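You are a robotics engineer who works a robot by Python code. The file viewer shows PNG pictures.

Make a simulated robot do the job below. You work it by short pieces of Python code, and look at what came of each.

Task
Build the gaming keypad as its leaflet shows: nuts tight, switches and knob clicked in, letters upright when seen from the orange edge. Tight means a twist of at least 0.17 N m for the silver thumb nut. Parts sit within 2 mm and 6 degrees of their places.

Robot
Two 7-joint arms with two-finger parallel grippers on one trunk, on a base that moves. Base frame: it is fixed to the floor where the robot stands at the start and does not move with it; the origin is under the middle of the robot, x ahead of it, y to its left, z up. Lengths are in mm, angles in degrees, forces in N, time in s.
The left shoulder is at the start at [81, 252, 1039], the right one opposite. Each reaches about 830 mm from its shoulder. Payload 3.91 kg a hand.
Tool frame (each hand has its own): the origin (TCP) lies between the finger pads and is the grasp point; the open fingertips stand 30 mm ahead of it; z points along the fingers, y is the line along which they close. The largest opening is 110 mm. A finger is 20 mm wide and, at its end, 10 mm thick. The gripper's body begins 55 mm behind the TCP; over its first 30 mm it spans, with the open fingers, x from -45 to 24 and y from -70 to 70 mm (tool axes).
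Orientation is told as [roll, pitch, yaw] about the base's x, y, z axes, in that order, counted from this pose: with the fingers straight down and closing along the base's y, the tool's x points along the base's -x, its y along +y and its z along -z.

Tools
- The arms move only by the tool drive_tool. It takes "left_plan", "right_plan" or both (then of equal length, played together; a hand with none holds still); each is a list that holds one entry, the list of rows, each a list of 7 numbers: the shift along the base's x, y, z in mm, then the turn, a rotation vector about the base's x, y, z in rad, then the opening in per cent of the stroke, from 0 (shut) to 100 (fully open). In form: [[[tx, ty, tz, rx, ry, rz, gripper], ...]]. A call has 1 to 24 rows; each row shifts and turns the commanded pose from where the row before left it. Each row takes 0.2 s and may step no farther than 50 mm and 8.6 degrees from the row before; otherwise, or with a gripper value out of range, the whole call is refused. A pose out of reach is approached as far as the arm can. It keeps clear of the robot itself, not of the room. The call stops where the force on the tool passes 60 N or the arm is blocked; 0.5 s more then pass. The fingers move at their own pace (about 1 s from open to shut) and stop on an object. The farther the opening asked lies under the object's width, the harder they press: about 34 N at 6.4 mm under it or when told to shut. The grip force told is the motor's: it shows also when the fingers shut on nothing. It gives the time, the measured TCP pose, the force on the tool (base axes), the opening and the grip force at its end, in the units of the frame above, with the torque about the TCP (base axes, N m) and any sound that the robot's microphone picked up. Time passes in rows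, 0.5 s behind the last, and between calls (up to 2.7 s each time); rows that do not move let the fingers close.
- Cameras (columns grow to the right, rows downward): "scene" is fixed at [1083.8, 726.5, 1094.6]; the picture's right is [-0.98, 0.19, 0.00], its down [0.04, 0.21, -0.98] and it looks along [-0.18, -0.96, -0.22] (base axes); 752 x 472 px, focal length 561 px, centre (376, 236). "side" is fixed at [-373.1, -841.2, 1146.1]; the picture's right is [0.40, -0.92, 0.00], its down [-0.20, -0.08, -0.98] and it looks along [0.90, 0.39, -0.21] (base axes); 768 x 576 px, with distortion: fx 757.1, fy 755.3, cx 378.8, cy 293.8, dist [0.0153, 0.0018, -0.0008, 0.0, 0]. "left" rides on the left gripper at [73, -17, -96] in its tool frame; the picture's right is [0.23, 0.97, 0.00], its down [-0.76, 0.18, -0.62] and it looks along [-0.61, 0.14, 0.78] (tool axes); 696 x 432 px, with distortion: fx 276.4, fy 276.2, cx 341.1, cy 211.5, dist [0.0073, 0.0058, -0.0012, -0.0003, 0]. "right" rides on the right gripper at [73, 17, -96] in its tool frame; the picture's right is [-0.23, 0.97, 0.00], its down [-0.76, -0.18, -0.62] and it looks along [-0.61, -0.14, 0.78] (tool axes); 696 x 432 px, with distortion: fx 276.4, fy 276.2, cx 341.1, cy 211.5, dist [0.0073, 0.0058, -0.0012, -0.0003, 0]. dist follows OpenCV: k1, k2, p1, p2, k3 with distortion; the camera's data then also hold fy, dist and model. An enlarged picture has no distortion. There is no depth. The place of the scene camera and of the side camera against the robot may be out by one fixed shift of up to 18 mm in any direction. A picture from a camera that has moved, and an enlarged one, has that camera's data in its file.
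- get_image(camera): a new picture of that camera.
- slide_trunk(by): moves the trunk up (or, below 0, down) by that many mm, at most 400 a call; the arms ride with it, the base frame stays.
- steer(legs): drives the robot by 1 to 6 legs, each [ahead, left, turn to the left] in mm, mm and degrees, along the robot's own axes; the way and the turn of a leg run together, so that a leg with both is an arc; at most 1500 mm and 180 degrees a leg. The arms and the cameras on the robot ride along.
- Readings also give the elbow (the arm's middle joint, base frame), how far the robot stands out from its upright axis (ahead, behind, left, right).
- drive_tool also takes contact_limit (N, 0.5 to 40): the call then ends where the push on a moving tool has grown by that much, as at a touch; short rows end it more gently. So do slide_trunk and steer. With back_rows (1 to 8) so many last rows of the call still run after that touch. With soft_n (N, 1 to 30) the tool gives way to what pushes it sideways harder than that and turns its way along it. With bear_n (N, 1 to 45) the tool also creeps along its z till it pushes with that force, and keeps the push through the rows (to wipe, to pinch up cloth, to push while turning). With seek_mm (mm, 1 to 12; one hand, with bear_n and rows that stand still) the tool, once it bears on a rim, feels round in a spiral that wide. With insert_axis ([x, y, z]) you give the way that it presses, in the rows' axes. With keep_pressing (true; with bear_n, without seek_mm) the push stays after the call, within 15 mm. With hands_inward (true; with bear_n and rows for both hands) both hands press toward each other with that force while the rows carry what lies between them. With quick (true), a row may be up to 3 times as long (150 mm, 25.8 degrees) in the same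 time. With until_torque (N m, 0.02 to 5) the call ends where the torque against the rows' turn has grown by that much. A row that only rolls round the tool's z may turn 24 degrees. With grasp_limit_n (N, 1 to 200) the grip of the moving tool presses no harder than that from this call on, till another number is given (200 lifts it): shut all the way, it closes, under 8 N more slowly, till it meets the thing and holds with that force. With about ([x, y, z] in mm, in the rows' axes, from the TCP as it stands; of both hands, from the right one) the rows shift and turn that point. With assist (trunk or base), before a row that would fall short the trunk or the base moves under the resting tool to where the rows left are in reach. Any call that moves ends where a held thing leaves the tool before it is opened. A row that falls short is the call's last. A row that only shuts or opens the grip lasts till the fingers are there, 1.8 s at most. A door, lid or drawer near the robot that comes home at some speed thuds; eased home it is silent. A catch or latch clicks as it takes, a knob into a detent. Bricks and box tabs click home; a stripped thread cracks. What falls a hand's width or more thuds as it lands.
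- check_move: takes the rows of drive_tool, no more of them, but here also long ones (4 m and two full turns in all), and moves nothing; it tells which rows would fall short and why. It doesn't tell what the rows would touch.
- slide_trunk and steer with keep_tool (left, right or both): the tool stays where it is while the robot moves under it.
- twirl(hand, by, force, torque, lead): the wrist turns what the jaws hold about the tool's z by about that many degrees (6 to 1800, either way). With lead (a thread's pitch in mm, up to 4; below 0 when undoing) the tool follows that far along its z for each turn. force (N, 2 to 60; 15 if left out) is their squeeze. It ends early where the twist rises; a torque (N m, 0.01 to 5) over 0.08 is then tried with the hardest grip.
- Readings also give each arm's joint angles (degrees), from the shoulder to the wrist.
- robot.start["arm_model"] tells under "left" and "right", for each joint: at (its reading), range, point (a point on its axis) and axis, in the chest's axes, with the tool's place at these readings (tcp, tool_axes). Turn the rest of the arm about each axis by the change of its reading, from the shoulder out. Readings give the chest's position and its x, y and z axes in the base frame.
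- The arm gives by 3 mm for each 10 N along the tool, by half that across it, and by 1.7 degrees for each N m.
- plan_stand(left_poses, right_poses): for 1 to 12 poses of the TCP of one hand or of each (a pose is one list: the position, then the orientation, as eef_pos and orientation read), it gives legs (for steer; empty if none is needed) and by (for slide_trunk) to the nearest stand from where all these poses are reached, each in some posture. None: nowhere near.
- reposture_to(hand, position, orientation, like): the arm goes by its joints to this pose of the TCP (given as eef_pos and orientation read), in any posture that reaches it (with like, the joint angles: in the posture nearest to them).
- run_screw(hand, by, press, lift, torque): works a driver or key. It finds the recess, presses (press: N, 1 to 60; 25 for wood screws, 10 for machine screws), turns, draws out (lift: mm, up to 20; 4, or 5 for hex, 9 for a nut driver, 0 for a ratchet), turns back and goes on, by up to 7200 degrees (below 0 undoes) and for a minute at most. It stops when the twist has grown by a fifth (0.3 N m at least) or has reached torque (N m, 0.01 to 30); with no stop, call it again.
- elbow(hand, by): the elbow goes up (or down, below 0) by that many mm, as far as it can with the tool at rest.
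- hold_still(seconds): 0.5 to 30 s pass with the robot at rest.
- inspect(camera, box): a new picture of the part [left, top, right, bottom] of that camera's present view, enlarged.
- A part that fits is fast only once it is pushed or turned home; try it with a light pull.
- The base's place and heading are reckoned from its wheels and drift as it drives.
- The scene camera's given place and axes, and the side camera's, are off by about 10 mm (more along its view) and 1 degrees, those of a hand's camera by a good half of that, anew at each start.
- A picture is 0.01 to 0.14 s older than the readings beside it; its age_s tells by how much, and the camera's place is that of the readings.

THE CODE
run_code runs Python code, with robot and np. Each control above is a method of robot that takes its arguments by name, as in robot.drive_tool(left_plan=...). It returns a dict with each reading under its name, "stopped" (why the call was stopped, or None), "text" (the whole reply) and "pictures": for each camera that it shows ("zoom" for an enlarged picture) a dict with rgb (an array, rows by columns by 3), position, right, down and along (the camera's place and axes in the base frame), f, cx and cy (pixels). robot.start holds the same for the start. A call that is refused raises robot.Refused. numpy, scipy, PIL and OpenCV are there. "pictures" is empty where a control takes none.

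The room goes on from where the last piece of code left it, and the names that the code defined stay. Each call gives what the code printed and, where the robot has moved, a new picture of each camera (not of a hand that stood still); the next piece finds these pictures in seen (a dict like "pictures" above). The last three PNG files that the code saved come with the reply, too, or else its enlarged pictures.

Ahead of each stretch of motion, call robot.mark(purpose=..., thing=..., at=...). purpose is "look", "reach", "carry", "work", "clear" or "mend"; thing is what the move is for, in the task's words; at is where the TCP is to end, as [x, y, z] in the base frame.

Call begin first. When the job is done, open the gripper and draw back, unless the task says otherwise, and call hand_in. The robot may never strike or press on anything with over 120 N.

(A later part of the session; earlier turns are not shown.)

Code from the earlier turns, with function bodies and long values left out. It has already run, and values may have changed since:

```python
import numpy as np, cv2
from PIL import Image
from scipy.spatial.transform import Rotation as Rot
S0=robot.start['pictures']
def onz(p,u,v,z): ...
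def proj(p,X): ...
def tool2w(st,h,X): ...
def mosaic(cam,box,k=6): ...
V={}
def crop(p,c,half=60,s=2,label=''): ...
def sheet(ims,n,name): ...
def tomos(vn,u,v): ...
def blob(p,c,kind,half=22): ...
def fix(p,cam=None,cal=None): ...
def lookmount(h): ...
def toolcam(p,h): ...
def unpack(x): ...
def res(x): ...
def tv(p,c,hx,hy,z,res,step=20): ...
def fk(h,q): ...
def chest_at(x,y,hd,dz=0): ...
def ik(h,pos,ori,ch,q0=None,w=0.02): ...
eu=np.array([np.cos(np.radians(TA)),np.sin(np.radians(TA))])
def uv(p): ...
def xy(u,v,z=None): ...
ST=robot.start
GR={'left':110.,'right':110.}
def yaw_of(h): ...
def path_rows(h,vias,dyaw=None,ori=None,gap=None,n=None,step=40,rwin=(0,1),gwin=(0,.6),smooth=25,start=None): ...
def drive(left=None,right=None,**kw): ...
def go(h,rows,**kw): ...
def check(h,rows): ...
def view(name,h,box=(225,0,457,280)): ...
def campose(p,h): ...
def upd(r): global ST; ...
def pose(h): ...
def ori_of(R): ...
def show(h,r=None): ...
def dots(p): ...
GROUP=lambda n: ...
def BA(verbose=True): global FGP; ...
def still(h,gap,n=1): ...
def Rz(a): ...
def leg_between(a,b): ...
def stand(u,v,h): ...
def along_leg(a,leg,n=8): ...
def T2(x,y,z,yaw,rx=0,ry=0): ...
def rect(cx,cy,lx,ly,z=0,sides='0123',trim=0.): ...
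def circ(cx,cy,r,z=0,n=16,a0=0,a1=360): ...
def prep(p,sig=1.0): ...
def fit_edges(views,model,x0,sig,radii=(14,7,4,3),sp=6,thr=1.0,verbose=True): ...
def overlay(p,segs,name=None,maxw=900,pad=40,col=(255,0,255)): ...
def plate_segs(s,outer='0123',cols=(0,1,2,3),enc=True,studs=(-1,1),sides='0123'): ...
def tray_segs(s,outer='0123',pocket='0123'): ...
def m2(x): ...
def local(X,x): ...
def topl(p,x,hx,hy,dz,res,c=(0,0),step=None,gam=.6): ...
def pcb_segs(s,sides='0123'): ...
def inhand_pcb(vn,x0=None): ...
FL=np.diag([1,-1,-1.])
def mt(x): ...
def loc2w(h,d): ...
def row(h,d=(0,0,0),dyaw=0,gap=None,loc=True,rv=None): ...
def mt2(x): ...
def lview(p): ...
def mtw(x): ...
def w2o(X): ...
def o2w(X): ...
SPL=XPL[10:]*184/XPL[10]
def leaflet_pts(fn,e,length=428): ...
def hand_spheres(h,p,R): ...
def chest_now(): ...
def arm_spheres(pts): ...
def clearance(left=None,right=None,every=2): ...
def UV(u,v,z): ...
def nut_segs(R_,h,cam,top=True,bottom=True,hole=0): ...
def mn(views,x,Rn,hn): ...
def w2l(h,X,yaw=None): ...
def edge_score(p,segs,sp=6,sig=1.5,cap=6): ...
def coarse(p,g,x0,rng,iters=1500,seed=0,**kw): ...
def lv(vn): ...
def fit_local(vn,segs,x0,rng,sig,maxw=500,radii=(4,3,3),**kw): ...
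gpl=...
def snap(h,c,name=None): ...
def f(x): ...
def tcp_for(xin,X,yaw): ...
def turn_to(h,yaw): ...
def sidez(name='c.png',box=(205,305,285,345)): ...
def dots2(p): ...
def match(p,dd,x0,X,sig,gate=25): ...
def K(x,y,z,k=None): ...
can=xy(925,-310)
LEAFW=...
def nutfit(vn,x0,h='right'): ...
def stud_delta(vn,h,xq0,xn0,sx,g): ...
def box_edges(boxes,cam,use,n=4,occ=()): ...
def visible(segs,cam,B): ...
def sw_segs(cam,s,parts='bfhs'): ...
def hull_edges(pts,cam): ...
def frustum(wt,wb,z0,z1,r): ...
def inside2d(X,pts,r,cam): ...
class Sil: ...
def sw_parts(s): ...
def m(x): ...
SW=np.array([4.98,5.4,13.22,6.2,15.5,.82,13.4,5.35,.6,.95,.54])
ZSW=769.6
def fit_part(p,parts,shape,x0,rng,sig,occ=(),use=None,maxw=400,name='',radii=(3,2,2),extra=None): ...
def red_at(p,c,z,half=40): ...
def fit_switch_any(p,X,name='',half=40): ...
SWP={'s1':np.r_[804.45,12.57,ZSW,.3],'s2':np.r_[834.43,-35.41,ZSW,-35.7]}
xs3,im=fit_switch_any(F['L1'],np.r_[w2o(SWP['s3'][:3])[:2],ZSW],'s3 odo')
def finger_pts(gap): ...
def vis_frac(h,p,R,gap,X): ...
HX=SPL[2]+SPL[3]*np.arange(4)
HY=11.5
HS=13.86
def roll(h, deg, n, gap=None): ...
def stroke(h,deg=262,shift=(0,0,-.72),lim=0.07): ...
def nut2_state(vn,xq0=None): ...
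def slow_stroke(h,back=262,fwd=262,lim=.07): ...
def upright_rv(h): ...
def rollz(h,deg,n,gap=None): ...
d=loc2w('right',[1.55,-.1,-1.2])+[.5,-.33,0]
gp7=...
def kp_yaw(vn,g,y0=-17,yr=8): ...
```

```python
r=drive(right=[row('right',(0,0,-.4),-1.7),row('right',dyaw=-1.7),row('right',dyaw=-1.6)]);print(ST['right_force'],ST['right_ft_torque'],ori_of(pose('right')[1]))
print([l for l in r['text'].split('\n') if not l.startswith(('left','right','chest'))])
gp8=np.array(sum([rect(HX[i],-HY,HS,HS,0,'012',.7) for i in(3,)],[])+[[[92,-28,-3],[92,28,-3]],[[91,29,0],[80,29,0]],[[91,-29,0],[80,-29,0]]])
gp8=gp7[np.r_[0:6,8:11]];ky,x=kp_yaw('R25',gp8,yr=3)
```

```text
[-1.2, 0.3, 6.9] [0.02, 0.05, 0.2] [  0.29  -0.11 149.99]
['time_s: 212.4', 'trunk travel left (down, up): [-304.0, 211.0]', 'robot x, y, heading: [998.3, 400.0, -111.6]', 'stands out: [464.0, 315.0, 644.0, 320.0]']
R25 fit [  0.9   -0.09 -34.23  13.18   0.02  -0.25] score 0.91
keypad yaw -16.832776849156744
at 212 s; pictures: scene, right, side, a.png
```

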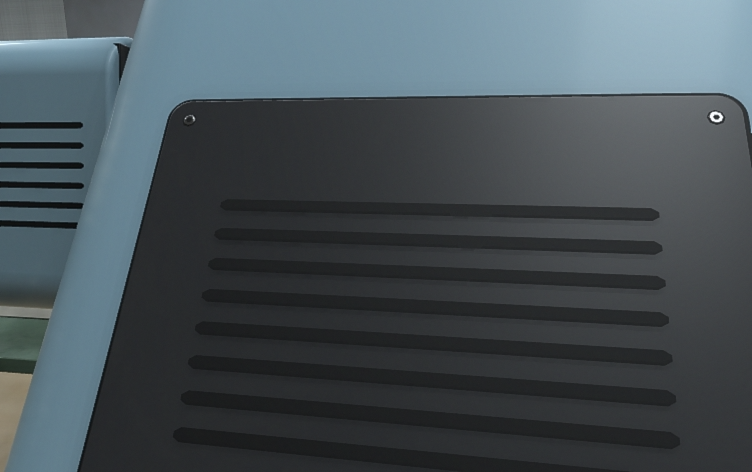

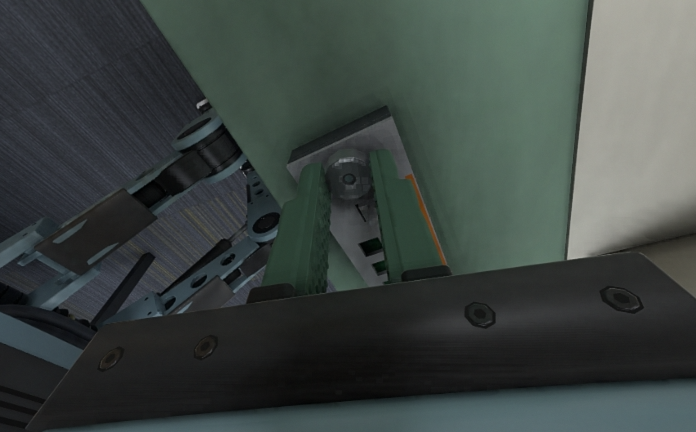

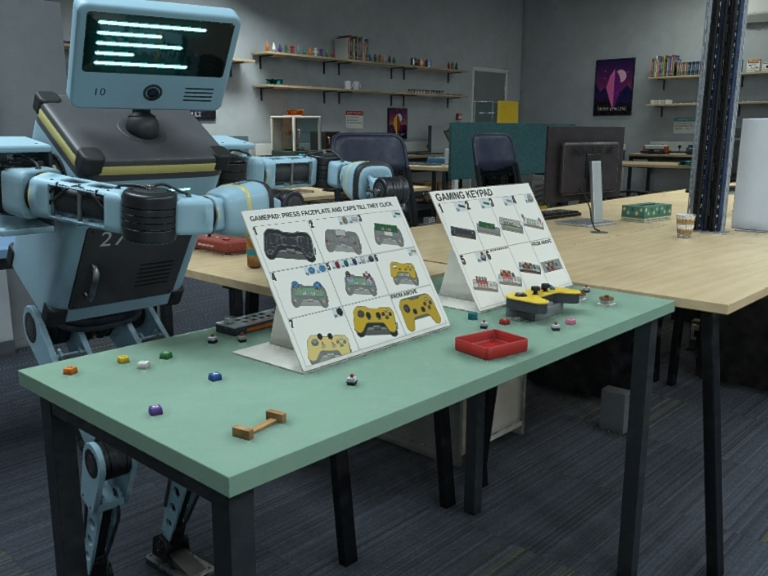

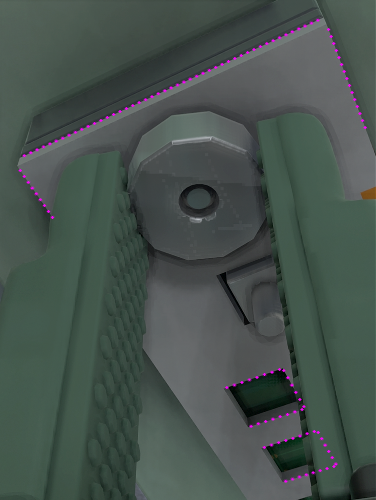

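```python
r=drive(right=[row('right',dyaw=-2),row('right',dyaw=-2)]);print(ST['right_force'],ST['right_ft_torque'],ori_of(pose('right')[1]))
print([l for l in r['text'].split('\n') if not l.startswith(('left','right','chest'))])
ky,x=kp_yaw('R26',gp7[np.r_[0:6,8:11]][[0,1,3,4,6,7,8]],yr=3)
pr_,Rr_=pose('right');far=pr_+Rr_@(FL@x[:3]);KP=np.r_[far[:2]-78*Rz(ky)[:2,0],772.9,ky];print(KP)
view('L7','left',(290,105,406,177))
xs,im=fit_part(lv('L7'),sw_parts,SW,np.r_[w2l('left',xs3[:3]),0,0,0],[4,4,0,4,0,0],[2,2,.7,3,0,0],occ=[(f_@FL,0.3) for f_ in finger_pts(ST['left_finger_gap'])],name='s3');Image.fromarray(im).save('b.png');show('left')
```

```text
[-1.5, 2.0, 7.2] [0.09, 0.02, 0.28] [  0.31  -0.14 145.74]
['time_s: 213.1', 'trunk travel left (down, up): [-304.0, 211.0]', 'robot x, y, heading: [998.2, 400.1, -111.6]', 'stands out: [464.0, 315.0, 644.0, 320.0]']
R26 fit [  1.19  -0.35 -33.62  17.35   0.11  -0.6 ] score 0.86
keypad yaw -16.902379045517137
[941.24  -8.35 772.9  -16.9 ]
s3 fit [  0.68   3.05 -47.76   0.34   0.     0.  ] score 0.98
left t 213.1 pos [1364.66 -138.7   816.9 ] ori [  0.08   0.02 -62.84] F [0.3, 0.6, -0.3] T [0.02, 0.01, -0.01] gap 15.6 0.0 q [114.5, 97.7, -88.2, 112.3, -91.5, 83.2, -116.6] elbow [1521.3, 122.7, 1042.9] | stopped: None
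at 213 s; pictures: scene, right, side, a.png, b.png
```

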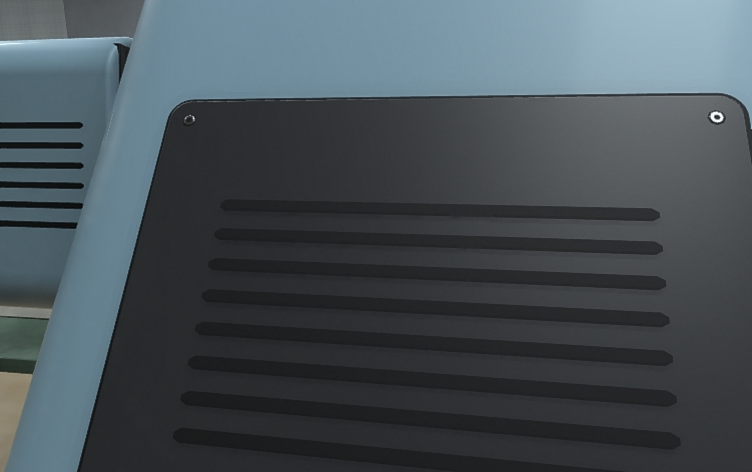

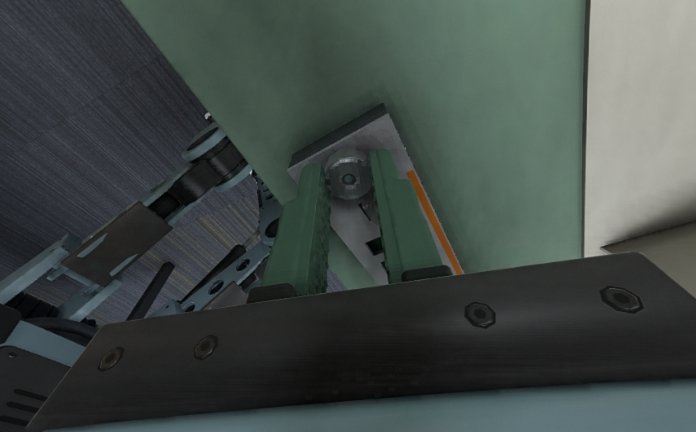

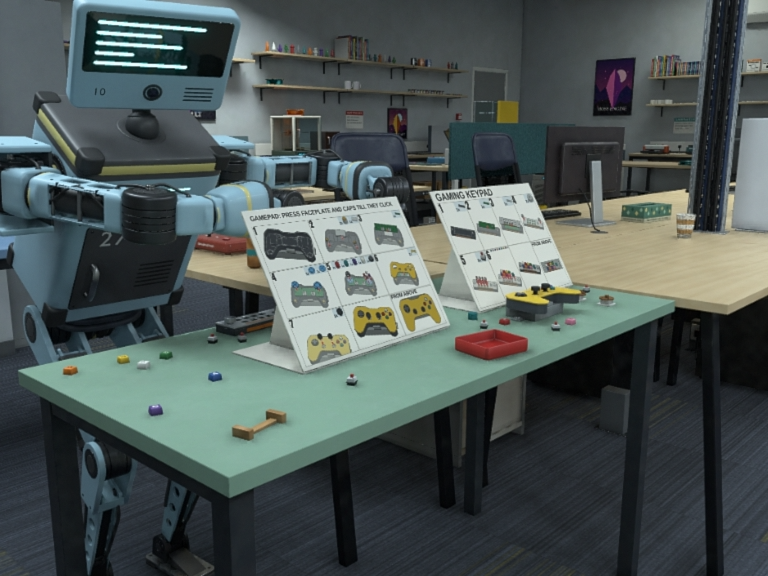

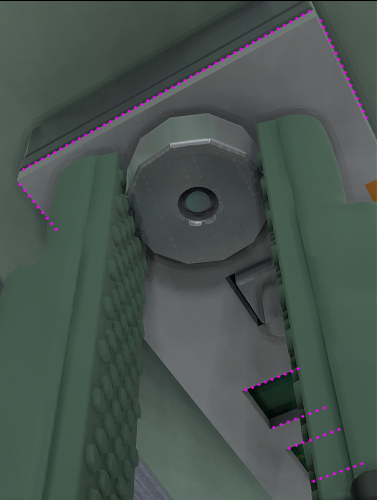

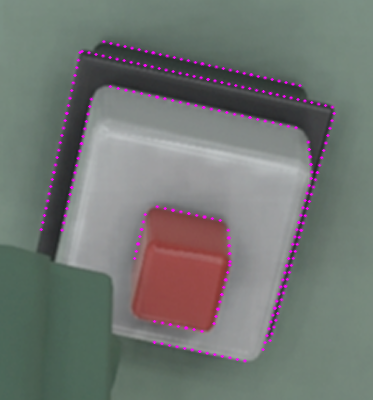

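```python
s2=np.r_[823.0,-40.8,ZSW,-37.45];s1=np.r_[w2o(SWP['s1'][:3])[:2],ZSW,.3-1.7];print(w2o(SWP['s2'][:3]),s1)
f10=fix(dict(S0['right'],**{k:V['R10'][k] for k in('position','right','down','along')}),'right')
print('fin tip',uv(o2w(onz(f10,571,113,755))),'base corner',uv(o2w(onz(f10,519,226,755))),'model',uv(LEAFW[45*32+9]))
p0=pose('right')[0]
for yw in(142.55,232.55):
    rr=path_rows('right',[p0+[0,0,40],np.r_[s2[:2],845],np.r_[s2[:2],792.5]],dyaw=yw-145.7,ori=[0,0,yw],n=14,rwin=(.15,1));c=clearance(right=rr)
```

```text
[822.27 -39.61 769.6 ] [793.76   9.26 769.6   -1.4 ]
fin tip [393.37 191.66 755.  ] base corner [310.64 184.46 755.  ] model [370.42 188.14 755.  ]
clearance {'left': (49, 0, 25), 'right': (17, 13, 9), 'between': (185, 0)} q end {'left': [114.0, 98.0, -88.0, 112.0, -92.0, 83.0, -117.0], 'right': [114.0, 14.0, -89.0, 96.0, -99.0, 90.0, 8.0]}
clearance {'left': (49, 0, 25), 'right': (31, 10, 14), 'between': (185, 0)} q end {'left': [114.0, 98.0, -88.0, 112.0, -92.0, 83.0, -117.0], 'right': [116.0, 14.0, -92.0, 96.0, -97.0, 88.0, -81.0]}
at 213 s; pictures: none, as the robot has not moved
```

```python
def leaflet_pts(fn,e,length=428):
    fn=np.array(fn,float);e=np.array(e,float);e/=np.linalg.norm(e);b=np.array([-e[1],e[0]]);out=[]
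    for a in np.linspace(0,length,45):
        for t in np.linspace(0,1,32): out.append(np.r_[fn+a*e+b*146*t,755+266*t])
    for a in (83,length-83):
        for t in np.linspace(0,1,24):
            for s_ in np.linspace(0,1,10): out.append(np.r_[fn+a*e+b*((1-s_)*114*t+s_*(184*(1-t)+114*t)),755+208*t])
    return np.array(out)
LEAFW=np.r_[leaflet_pts((702,-246),(409.2,-124.9)),leaflet_pts((1249,-392),eu),[[can[0]+36*np.cos(a),can[1]+36*np.sin(a),z] for a in np.linspace(0,6.28,12) for z in np.linspace(755,890,8)]]
TIP={'left':28.3,'right':28.15};Y0={'left':.33,'right':0.}
def pick_rows(h,xs,zrel,xoff=2.,gap=10,inter=.7):
    dx,dy,dz=xs[0]-xoff,xs[1]-Y0[h],xs[2]+zrel+TIP[h]-inter;dyaw=xs[3]
    return [row(h,(dx*.7,dy*.7,dz*.35),dyaw*.6,gap=gap),row(h,(dx*.3,dy*.3,dz*.35),dyaw*.4,gap=gap),row(h,(0,0,dz*.2),gap=gap),row(h,(0,0,dz*.1),gap=gap),row(h,gap=gap),row(h,gap=0)]
rl=pick_rows('left',xs,-SW[1])
hov=np.r_[s2[:2]+Rz(142.55)[:2,0]*2,815]
rr=[row('right',(0,0,1.5),gap=27)]+path_rows('right',[p0+[0,0,40],hov+[8,8,28],hov],ori=[0,0,142.55],gap=27,n=10,start=(p0+[0,0,1.5],pose('right')[1]))
for r_ in rr[4:]: r_[6]=16/1.1
rl=still('left',16,len(rr)-len(rl))+rl
c=clearance(rl,rr)
robot.mark(purpose='reach',thing='switches',at=list(map(float,hov)))
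r=drive(left=rl,right=rr,grasp_limit_n=18);show('left');show('right')
view('L8','left',(290,125,406,197));view('R27','right',(290,105,406,177))
sheet([(255*(V[v]['rgb']/255)**.6).astype(np.uint8) for v in('L8','R27')],2,'a.png')
```

```text
clearance {'left': (83, 6, 25), 'right': (29, 10, 14), 'between': (185, 0)} q end {'left': [113.0, 97.0, -91.0, 111.0, -93.0, 79.0, -116.0], 'right': [116.0, 14.0, -88.0, 97.0, -97.0, 91.0, 9.0]}
left t 215.9 pos [1362.31 -141.57  791.97] ori [  0.1    0.04 -62.39] F [0.1, -0.7, 2.3] T [0.05, -0.01, 0.01] gap 4.3 17.5 q [111.9, 96.5, -90.1, 111.2, -93.0, 78.9, -115.7] elbow [1518.5, 117.5, 1044.5] | stopped: None
right t 215.9 pos [821.34 -39.55 811.61] ori [  0.04   0.22 142.25] F [-0.2, -1.1, -0.8] T [0.0, -0.01, 0.04] gap 15.5 0.0 q [115.7, 14.4, -87.8, 97.6, -97.5, 91.1, 9.0] elbow [566.7, 135.0, 999.1] | stopped: None
at 216 s; pictures: scene, right, left, side, a.png
```

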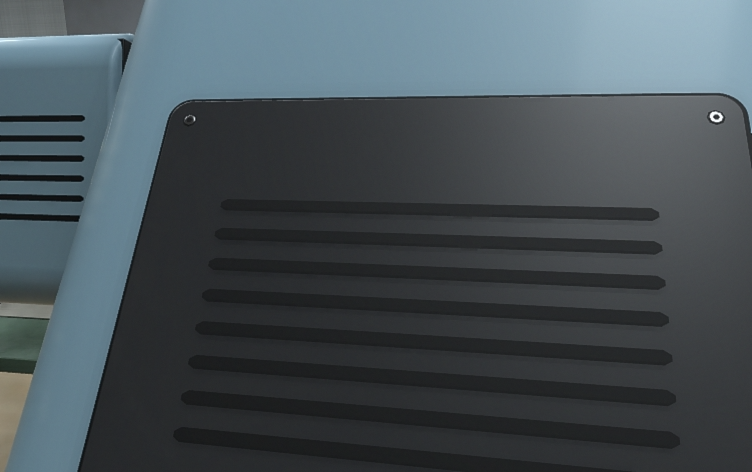

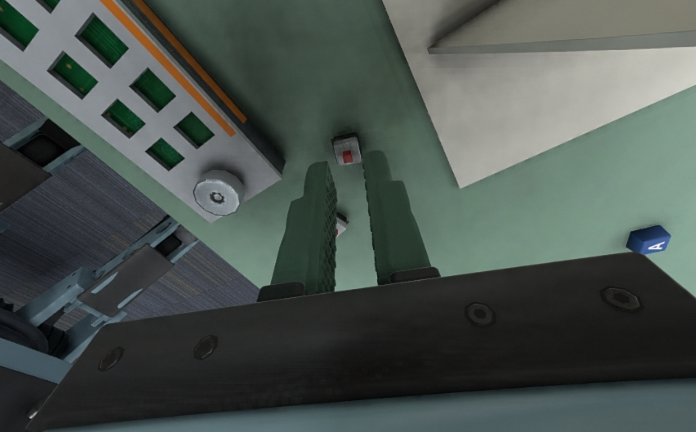

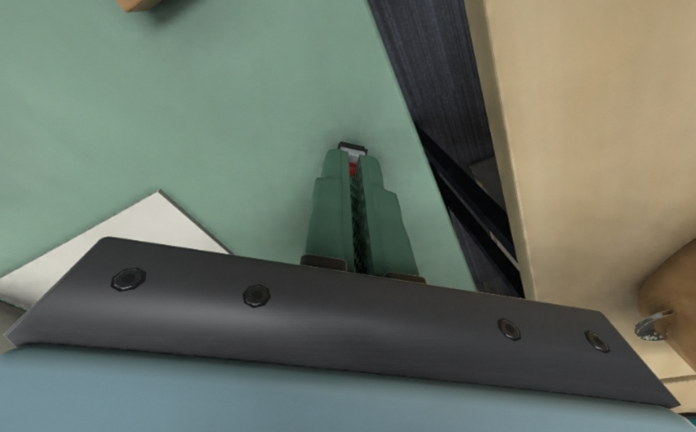

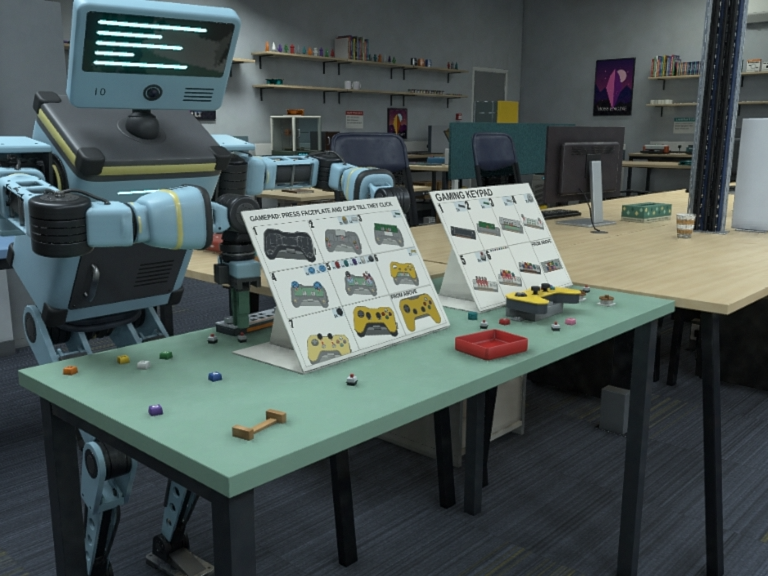

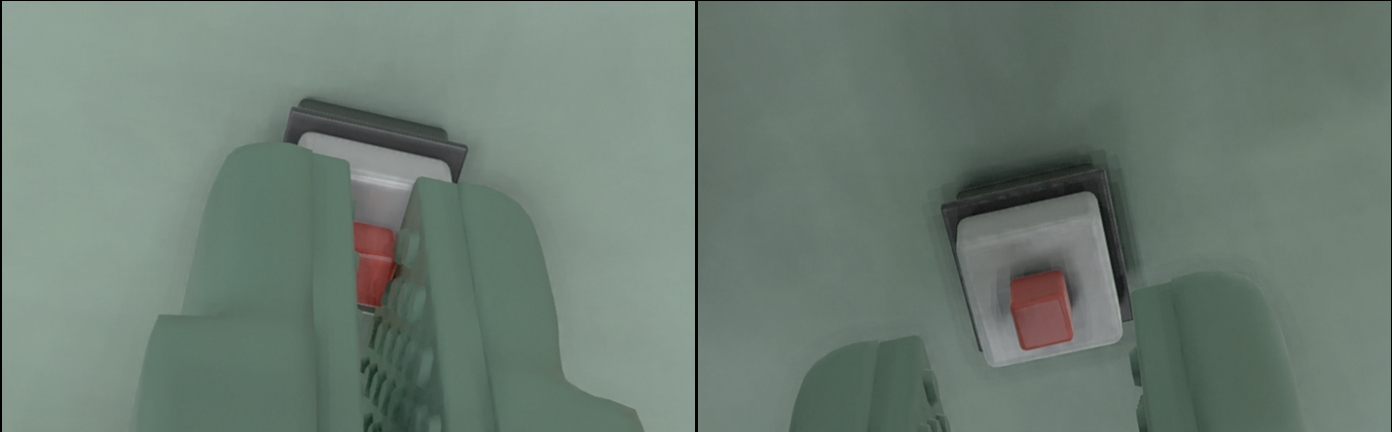

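```python
def focc(h): return [(f_@FL,0.4) for f_ in finger_pts(ST[h+'_finger_gap'])]
def sw_inhand(vn,h,x0=None):
    x0=np.r_[2,Y0[h],-TIP[h]+SW[1],0,0,0] if x0 is None else np.r_[x0[:2],-TIP[h]+SW[1],x0[3],0,0]
    return fit_part(lv(vn),sw_parts,SW,x0,[2,.6,0,3,0,0],[2,.5,0,3,0,0],occ=focc(h),name=vn+' in hand')
xl,im=sw_inhand('L8','left')
xs,im2=fit_part(lv('R27'),sw_parts,SW,np.r_[w2l('right',s2[:3]),0,0,0],[4,4,0,4,0,0],[2,2,.7,3,0,0],occ=focc('right'),name='s2')
r=go('right',pick_rows('right',xs,-SW[1]))
view('R28','right',(290,125,406,197));xr,im3=sw_inhand('R28','right');sheet([im,im2,im3],3,'a.png')
```

```text
L8 in hand fit [  2.49   0.28 -22.9   -0.16   0.     0.  ] score 0.87
s2 fit [  2.06   0.   -40.99   0.17   0.     0.  ] score 0.86
right t 217.8 pos [821.16 -41.77 792.06] ori [  0.15   0.23 142.33] F [0.1, -0.1, 0.3] T [0.0, -0.01, -0.02] gap 4.0 18.3 q [114.1, 14.4, -89.0, 96.8, -99.3, 89.6, 8.5] elbow [566.7, 135.8, 990.9] | stopped: None
R28 in hand fit [  1.83   0.25 -22.75   1.08   0.     0.  ] score 0.76
at 218 s; pictures: scene, right, side, a.png
```

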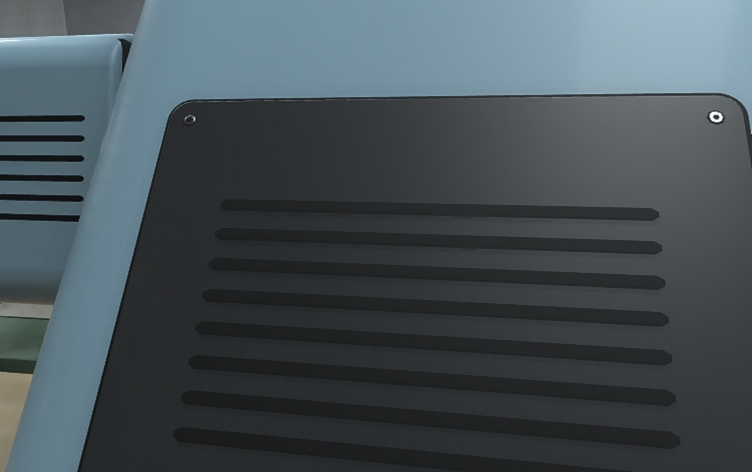

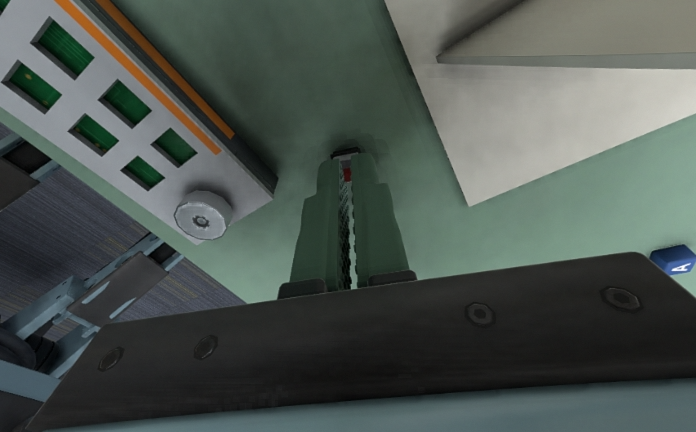

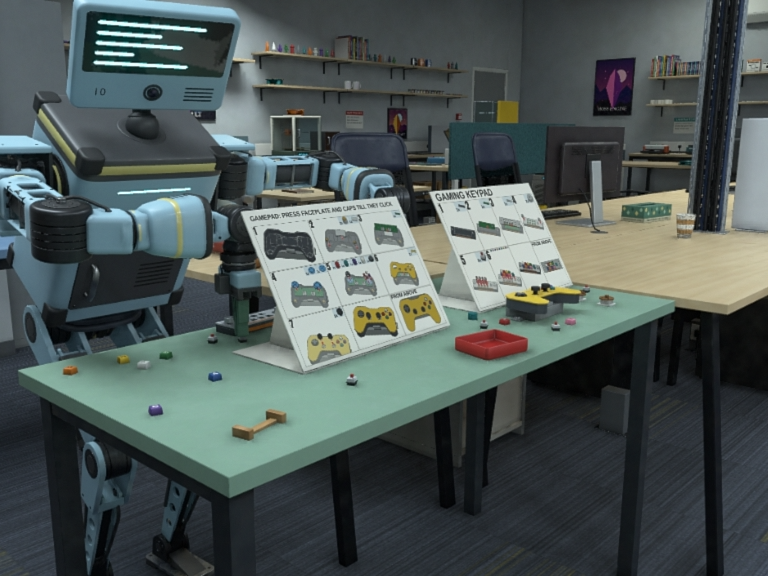

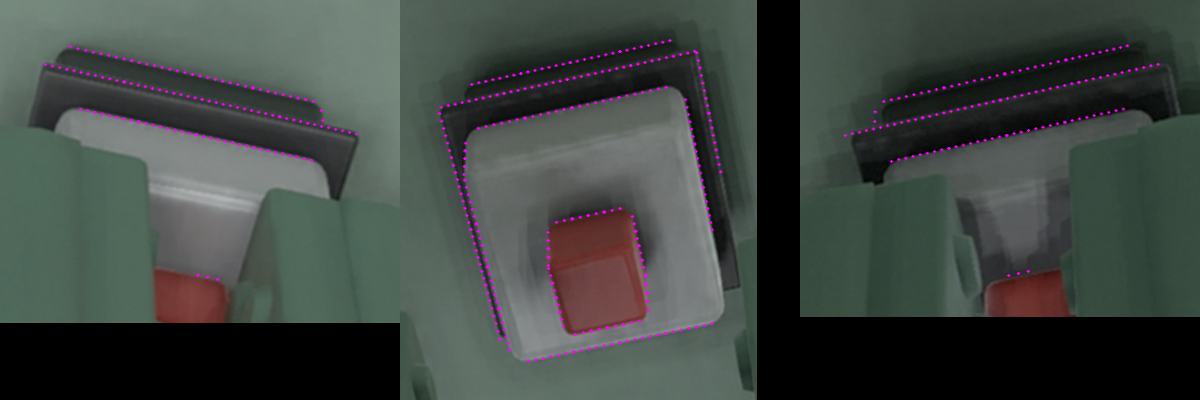

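```python
def subdiv(g,L=3.5):
    out=[]
    for a,b in np.array(g):
        k=max(1,int(round(np.linalg.norm(b-a)/L)));out+=[[a+(b-a)*i/k,a+(b-a)*(i+1)/k] for i in range(k)]
    return np.array(out)
p=lv('L3');xp3,_=fit_local('L3',gpl,[6.53,.34,-24.89,180.13,.14,-.06],None,[3,3,3,2,.5,.5])
xx=fit_edges([p],lambda x:[T2(*xp3)(np.array([[[-55,x[0],0],[55,x[0],0]],[[-55,x[1],0],[-20,x[1],0]],[[x[2],-25,0],[x[2],-27.8,0]],[[x[3],-25,0],[x[3],-27.8,0]]]))],[-24.5,-28,-60,60],[1,.3,2,2],radii=(14,6,3),sp=3);STR=xx
FILL={}   # (col,row) -> 'sw' or 'cap'; row +1 is the back row (y>0)
ZSEAT=SW[1]+SW[3]+SW[5]   # stem top over the plate
def kp_occ():
    oc=[(np.array([[sx+11.8*np.cos(a),11.8*np.sin(a),z] for a in np.radians(np.arange(0,360,30)) for z in(3,13.7)]+[[sx+8*np.cos(a),8*np.sin(a),0] for a in np.radians(np.arange(0,360,60))]),.5) for sx in(-78,78)]
    oc+=[(frustum(12,12,2.8,-3,0)+[47,0,0],.3),(frustum(6,6,12.5,0,0)+[47,0,0],.3)]
    for key,k in FILL.items():
        if key=='knob': oc.append((np.array([[47+11*np.cos(a),11*np.sin(a),z] for a in np.radians(np.arange(0,360,30)) for z in(3,21)]),.5));continue
        c=np.array([HX[key[0]],key[1]*HY,0]);oc+=[(q+c+[0,0,ZSEAT],r_+.6) for q,r_ in sw_parts(SW)[:3]]
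        if k=='cap': oc.append((frustum(15,18.6,20.5,8,0)+c,.7))
    return oc
def kp_model(p,x,occ=()):
    cam=(p['position']-x[:3])@Rz(x[3]);g=[]
    for i in range(4):
        for j in(-1,1):
            if (i,j) not in FILL: g+=rect(HX[i],j*HY,HS,HS,0,'0123',.6)
    g+=rect(SPL[6],0,SPL[7],SPL[7],0,'0123',.6)
    g+=[[[STR[2]+1,STR[0],0],[STR[3]-1,STR[0],0]],[[STR[2],-25,0],[STR[2],-27.6,0]],[[STR[3],-25,0],[STR[3],-27.6,0]]]
    for s_ in(-1,1):
        z=0 if s_*cam[1]<26 else None
        if z is not None: g+=[[[-91,s_*28.96,z],[91,s_*28.96,z]]]
        g+=[[[s_*92,-28,z_],[s_*92,28,z_]] for z_ in([0] if s_*cam[0]<90 else [-3])]
    g=subdiv(g);ok=np.ones(len(g),bool)
    for q,r_ in kp_occ()+[((q-x[:3])@Rz(x[3]),r_) for q,r_ in occ]: ok&=~(inside2d(g[:,0],q,r_,cam)|inside2d(g[:,1],q,r_,cam))
    W=T2(*x)(g);H_,W_=p['rgb'].shape[:2]
    for e in(0,1):
        q=proj(p,W[:,e]);ok&=(q[:,0]>14)&(q[:,0]<W_-14)&(q[:,1]>16)&(q[:,1]<H_-14)&((W[:,e]-p['position'])@p['along']>20)
        if 'cam' in p:   # hidden by the hand's body
            u=(q[:,0]-p['cx'])/p['f']*276.4+341.1;v=(q[:,1]-p['cy'])/p['f']*276.4+211.5
            ok&=v<((232+(u-104)*.146) if p['cam']=='left' else (318-(u-104)*.1325))
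    return g[ok]
def kp_fit(vn,h,x0,held=(),rng=(2,2,2,1,0,0),sig=(3,3,3,2,.15,.15),maxw=600):
    p=lv(vn);occ=focc(h)+list(held);x=np.array(x0,float)
    if rng is not None: x,_=coarse(p,kp_model(p,x,occ),x,rng,sp=2)
    g=kp_model(p,x,occ);x=fit_edges([p],lambda x:[T2(*x)(g)],x,sig,radii=(4,3,2),sp=4,verbose=False)
    print(vn,'plate',x,'n',len(g),'score %.2f'%edge_score(p,T2(*x)(g),sp=2));return x,overlay(p,T2(*x)(g),maxw=maxw)
def kp_guess(h):
    p,R=pose(h);Rk=FL@R.T@Rz(KP[3]);yaw=np.degrees(np.arctan2(Rk[1,0],Rk[0,0]));rv=Rot.from_matrix(Rz(-yaw)@Rk).as_rotvec(degrees=True)
    return np.r_[w2l(h,KP[:3]),yaw,rv[:2]]
def held(parts,shape,x): return [(T2(*x)(q),r_+.5) for q,r_ in parts(shape)]
def carry_rows(h,xin,X,yaw,zc,n=None,dyaw=None,via=()):
    tg,ty=tcp_for(xin,X,yaw);p0=pose(h)[0];dy=turn_to(h,ty) if dyaw is None else dyaw+(turn_to(h,ty)-dyaw+180)%360-180
    pts=[np.r_[p0[:2],zc],*via,np.r_[tg[:2],zc],tg];L_=sum(np.linalg.norm(a-b) for a,b in zip([p0]+pts,pts))
    n=n or int(max(np.ceil(L_/32)+1,np.ceil(abs(dy)/8.3/.8)))
    return path_rows(h,pts,dyaw=dy,ori=[0,0,ty],n=n,rwin=(.12,.92),smooth=22)+still(h,GR[h]),tg
xr[3]=0.3
rr,tg=carry_rows('right',xr,K(HX[0],-HY,17.8+3.5),KP[3],840);c=clearance(right=rr)
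robot.mark(purpose='carry',thing='switch',at=list(map(float,tg)))
r=go('right',rr);view('R29','right',(255,0,455,200))
xr,im=sw_inhand('R29','right',xr);xq,im2=kp_fit('R29','right',kp_guess('right'),held(sw_parts,SW,xr),rng=(3,3,3,1,0,0),maxw=800);sheet([im2,im],2,'a.png')
```

```text
L3 fit [  6.53   0.34 -24.89 180.13   0.13  -0.06] score 0.98
n [655] med|r| 0.05 
 x [-24.21 -28.16 -60.    60.09] 
 sd [0.01 0.01 2.   0.07]
clearance {'left': (83, 0, 25), 'right': (29, 0, 14), 'between': (294, 6)} q end {'left': [112.0, 96.0, -90.0, 111.0, -93.0, 79.0, -116.0], 'right': [116.0, 7.0, -89.0, 101.0, -97.0, 92.0, -0.0]}
right t 219.6 pos [888.92  -2.08 818.01] ori [ -0.52   0.04 162.63] F [0.5, -0.2, -0.9] T [-0.01, -0.01, -0.01] gap 4.0 18.0 q [116.0, 7.1, -88.2, 101.8, -96.5, 92.3, 0.2] elbow [604.7, 117.2, 998.5] | stopped: None
R29 in hand fit [  1.77  -0.11 -22.75   0.59   0.     0.  ] score 0.74
R29 plate [ 50.77   9.32 -45.47   0.49  -0.63  -0.05] n 148 score 1.00
at 220 s; pictures: scene, right, side, a.png
```

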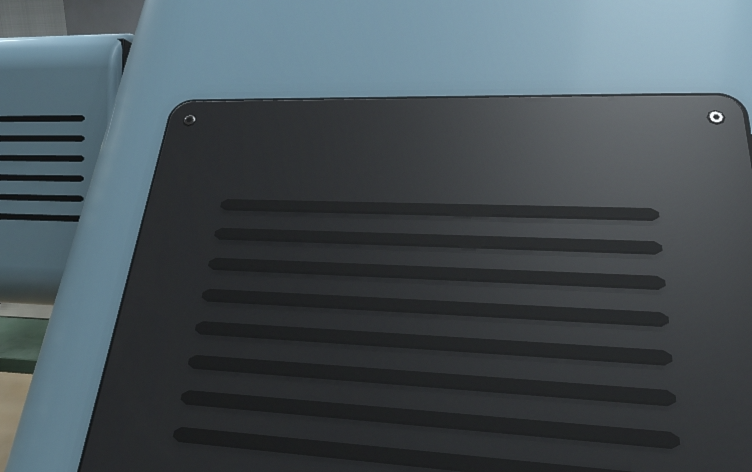

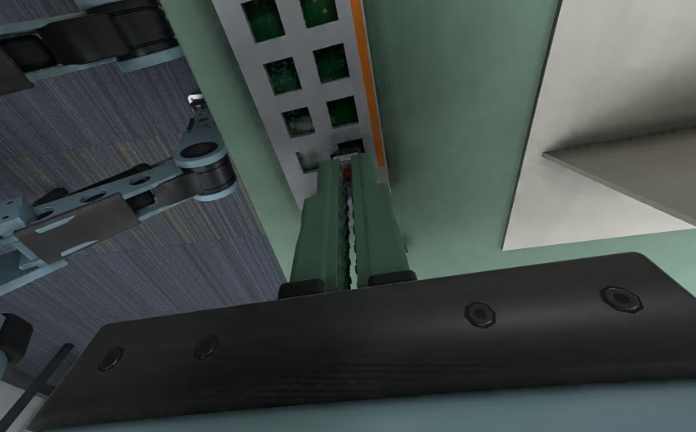

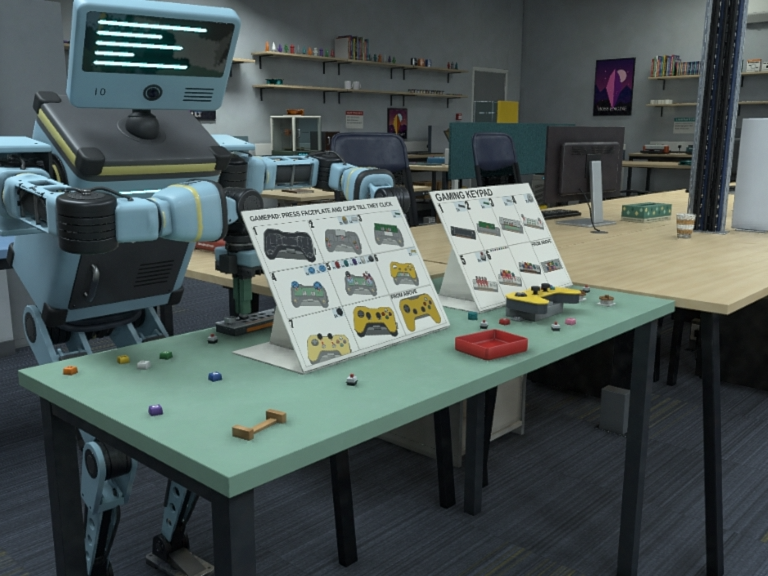

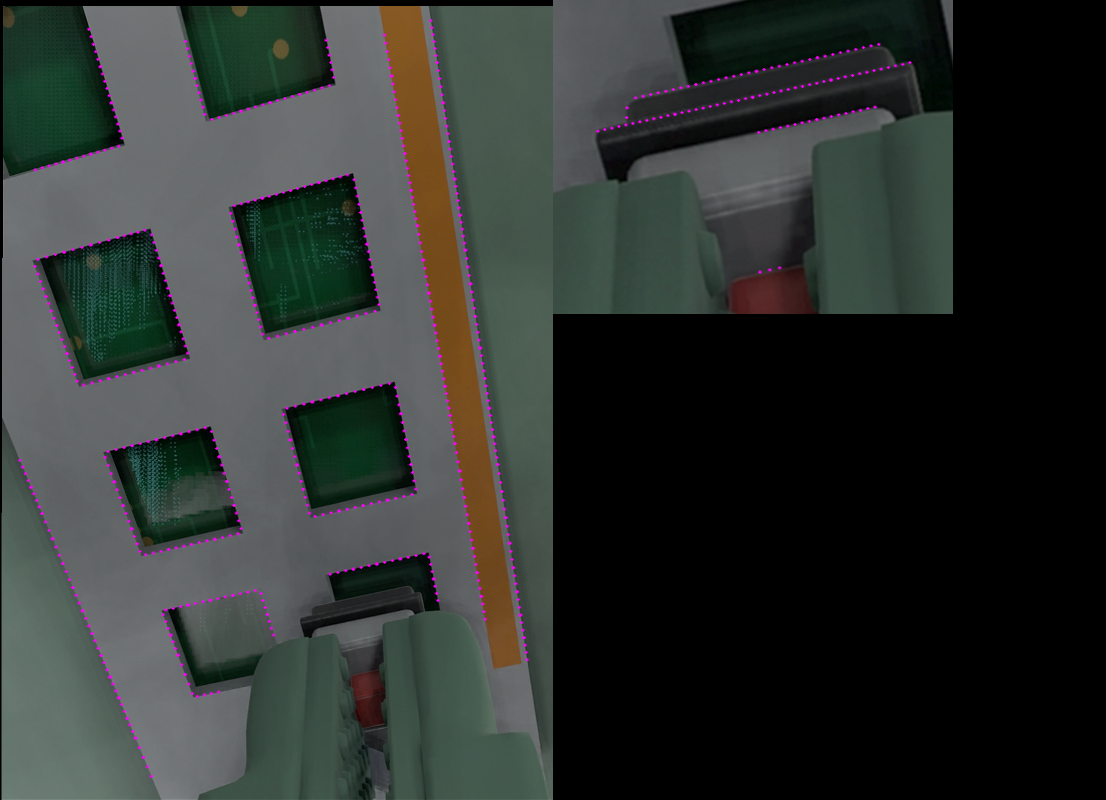

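```python
Sil.__init__.__defaults__=((),12,.25,None)
_init=Sil.__init__
def _i(s,parts,shape,cam,occ=(),k=12,margin=.25,use=None):
    s.parts,s.cam,s.k=parts,np.array(cam,float),k;P_=parts(shape);s.topo=[hull_edges(p,s.cam) for p,r in P_]
    g,own=s.raw(shape);ok=np.linalg.norm(g[:,1]-g[:,0],axis=1)>.1
    for i,(p,r) in enumerate(P_):
        hid=inside2d(g[:,0],p,r+margin,s.cam)|inside2d(g[:,1],p,r+margin,s.cam);ok&=~(hid&(own>i))
    for p,r in occ: ok&=~(inside2d(g[:,0],p,r,s.cam)|inside2d(g[:,1],p,r,s.cam))
    if use is not None: ok&=np.isin(own,use)
    s.mask=ok;s.own=own[ok]
Sil.__init__=_i
def finger_pts(gap):
    return [np.array([[x,s_*(gap/2+y),z] for x in(-10,10) for y,z in((0,28.3),(7,28.3),(10.5,25),(0,5),(11,8),(17,4),(0,-45),(21,-45))]) for s_ in(-1,1)]
def focc(h): return [(f_@FL,0.25) for f_ in finger_pts(ST[h+'_finger_gap'])]
def sw_inhand(vn,h,x0=None,zs=0.25,rng=[1.5,.5,0,2,0,0]):
    x0=np.r_[2,Y0[h],-TIP[h]+SW[1],0,0,0] if x0 is None else np.r_[x0[:2],-TIP[h]+SW[1],x0[3],0,0]
    return fit_part(lv(vn),sw_parts,SW,x0,rng,[2,.5,zs,3,0,0],occ=focc(h),name=vn+' in hand')
ims=[]
for zs in(0,2):
    ims+=[sw_inhand('L8','left',xl,zs)[1],sw_inhand('R29','right',xr,zs)[1]]
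sheet(ims,4,'a.png')
```

```text
L8 in hand fit [  2.5    0.29 -22.9   -0.07   0.     0.  ] score 0.89
R29 in hand fit [  1.78  -0.14 -22.75   0.44   0.     0.  ] score 0.80
L8 in hand fit [  2.3    0.21 -23.35  -0.06   0.     0.  ] score 0.89
R29 in hand fit [  2.04  -0.17 -22.2    0.4    0.     0.  ] score 0.80
at 220 s; pictures: a.png
```

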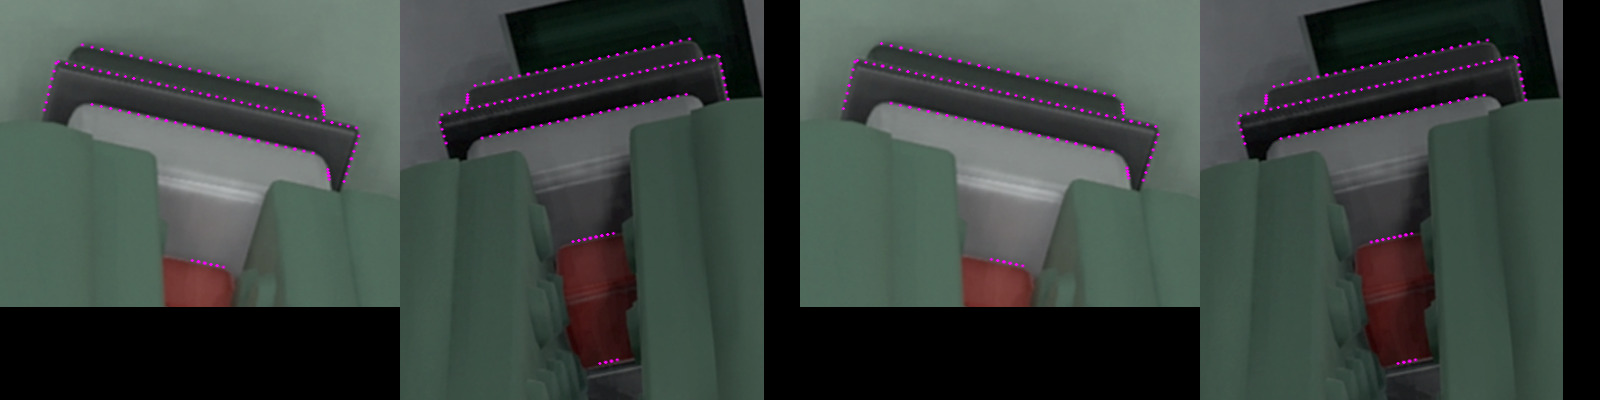

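```python
def Rloc(x): return Rz(x[3])@Rot.from_rotvec(np.radians([x[4],x[5],0])).as_matrix()
def offset(xq,xin,Xk,sym=90,ref=0):
    """local shift of the TCP and local turn that bring the held part's origin to Xk (plate frame), square with the plate"""
    rel=(xq[3]+ref-xin[3]+sym/2)%sym-sym/2
    Rrel=Rloc(xq)@Rz(-xq[3])@Rz(rel);tgt=T2(*xq)(Xk)
    return tgt-Rrel@np.array(xin[:3]),Rot.from_matrix(Rrel).as_rotvec()
def in_plate(xq,xin): return (np.array(xin[:3])-xq[:3])@Rloc(xq)
def corr_rows(h,d,rv,n=2):
    R=pose(h)[1]@FL;D=R@d;W=R@rv;lat=np.r_[D[:2],0]
    if n==1: return [row(h,D,loc=False,rv=W)]
    return [row(h,lat+[0,0,D[2]*.6],loc=False,rv=W),row(h,[0,0,D[2]*.4],loc=False)]
def moved(xq,d,rv):
    Rm=Rot.from_rotvec(rv).as_matrix();R=Rm.T@Rloc(xq);yaw=np.degrees(np.arctan2(R[1,0],R[0,0]));t=Rot.from_matrix(Rz(-yaw)@R).as_rotvec(degrees=True)
    return np.r_[Rm.T@(xq[:3]-d),yaw,t[:2]]
SWH=SW[1]+SW[3]+SW[5]+SW[7]
xr=np.r_[1.75,-.14,-22.85,.42,0,0];hole=np.array([HX[0],-HY,0])
print('now',in_plate(xq,xr)-hole-[0,0,SWH])
d,rv=offset(xq,xr,hole+[0,0,SWH+.8]);print(d,np.degrees(rv))
r=go('right',corr_rows('right',d,rv));view('R30','right',(283,60,399,200))
xq,im2=kp_fit('R30','right',moved(xq,d,rv),held(sw_parts,SW,xr),rng=(1.5,1.5,1.5,.5,0,0),maxw=800);x_,im=sw_inhand('R30','right',xr,0,None)
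print('now',in_plate(xq,xr)-hole-[0,0,SWH],'yaw',xq[3]-xr[3]);sheet([im2,im],2,'a.png')
```

```text
now [-1.22  2.2   4.79]
[ 1.22 -1.98 -3.97] [-0.63 -0.06  0.07]
right t 220.3 pos [889.62  -6.06 813.76] ori [  0.37   0.1  162.57] F [0.1, 0.1, -0.5] T [0.01, 0.02, 0.0] gap 4.0 18.1 q [115.8, 6.9, -88.8, 101.6, -97.7, 91.7, 0.1] elbow [603.1, 114.9, 999.5] | stopped: None
R30 plate [ 49.3   13.19 -41.17   0.54  -0.01   0.13] n 75 score 0.99
R30 in hand fit [  1.75   0.02 -22.75   0.25   0.     0.  ] score 0.86
now [ 0.14 -1.39  0.44] yaw 0.120767863221449
at 220 s; pictures: scene, right, side, a.png
```

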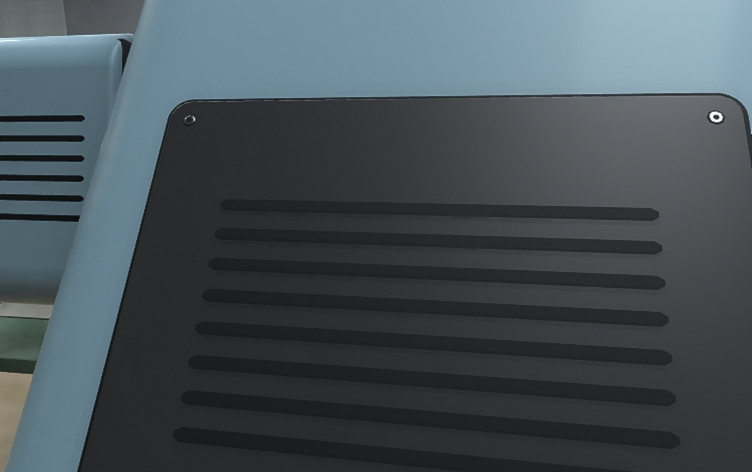

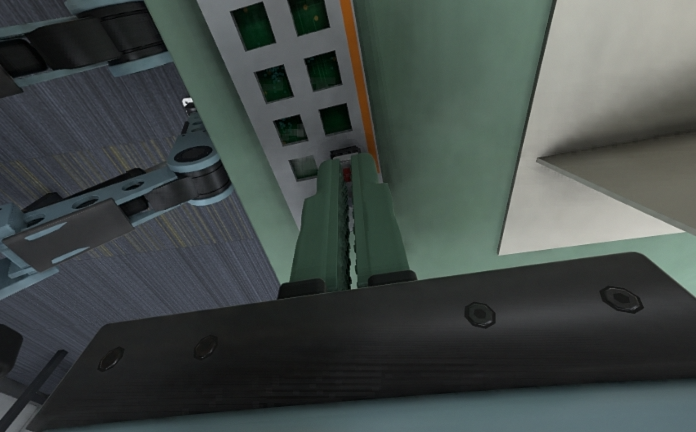

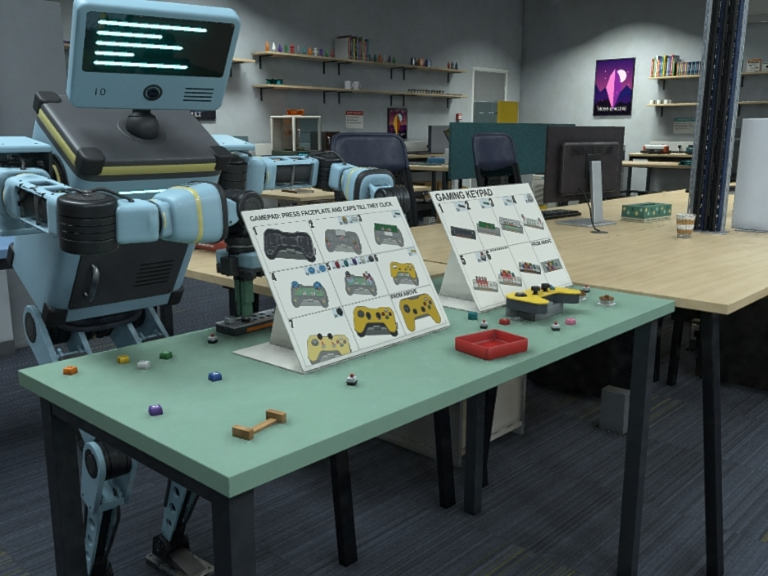

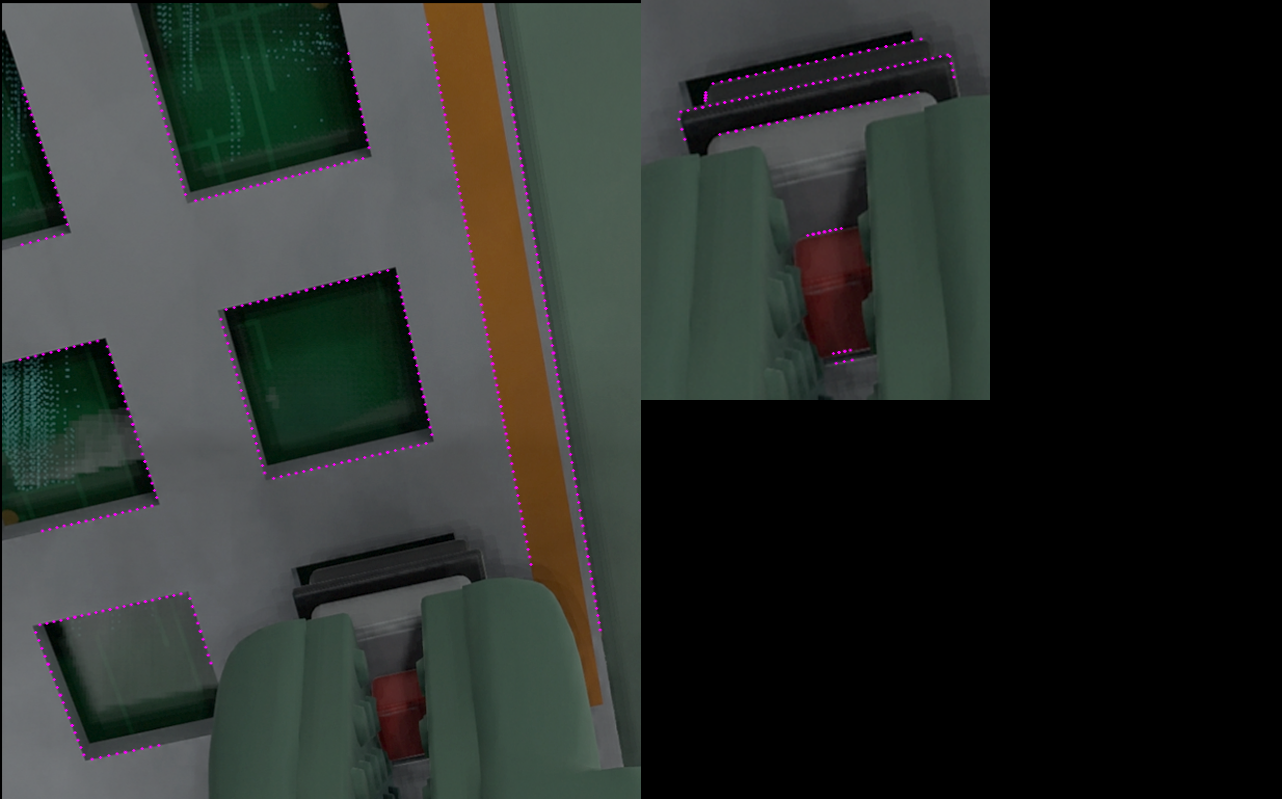

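```python
xr=np.r_[1.75,-.05,-22.85,.33,0,0]
def nudge(h,xq,xin,Xk,parts,shape,vn,box=None,turn=True,sym=90,ref=0):
    d,rv=offset(xq,xin,Xk,sym,ref)
    rv=np.array([0,0,rv[2] if turn and abs(rv[2])>np.radians(.25) else 0]);d=T2(*xq)(Xk)-Rot.from_rotvec(rv).as_matrix()@np.array(xin[:3])
    r=drive(**{h:corr_rows(h,d,rv,1 if abs(d[2])<2 else 2)});show(h);view(vn,h,box or ((283,60,399,200) if h=='right' else (297,60,413,200)))
    xq,im=kp_fit(vn,h,moved(xq,d,rv),held(parts,shape,xin),rng=(1.8,1.8,1.5,.5,0,0),maxw=600)
    e=in_plate(xq,xin)-Xk;print('error',e,'yaw %.2f'%((xin[3]-xq[3]-ref+sym/2)%sym-sym/2));Image.fromarray(im).save('a.png');return xq,e
xq,e=nudge('right',xq,xr,hole+[0,0,SWH+.6],sw_parts,SW,'R31')
```

```text
right t 220.8 pos [889.81  -4.43 813.47] ori [  0.32   0.18 162.68] F [0.4, 0.5, 1.0] T [0.03, 0.01, 0.02] gap 4.0 18.1 q [115.8, 7.0, -88.8, 101.8, -97.7, 91.7, 0.3] elbow [603.1, 114.9, 999.5] | stopped: None
R31 plate [ 49.38  11.77 -41.16   0.5    0.08   0.2 ] n 77 score 1.00
error [ 0.06  0.12 -0.21] yaw -0.17
at 221 s; pictures: scene, side, a.png
```

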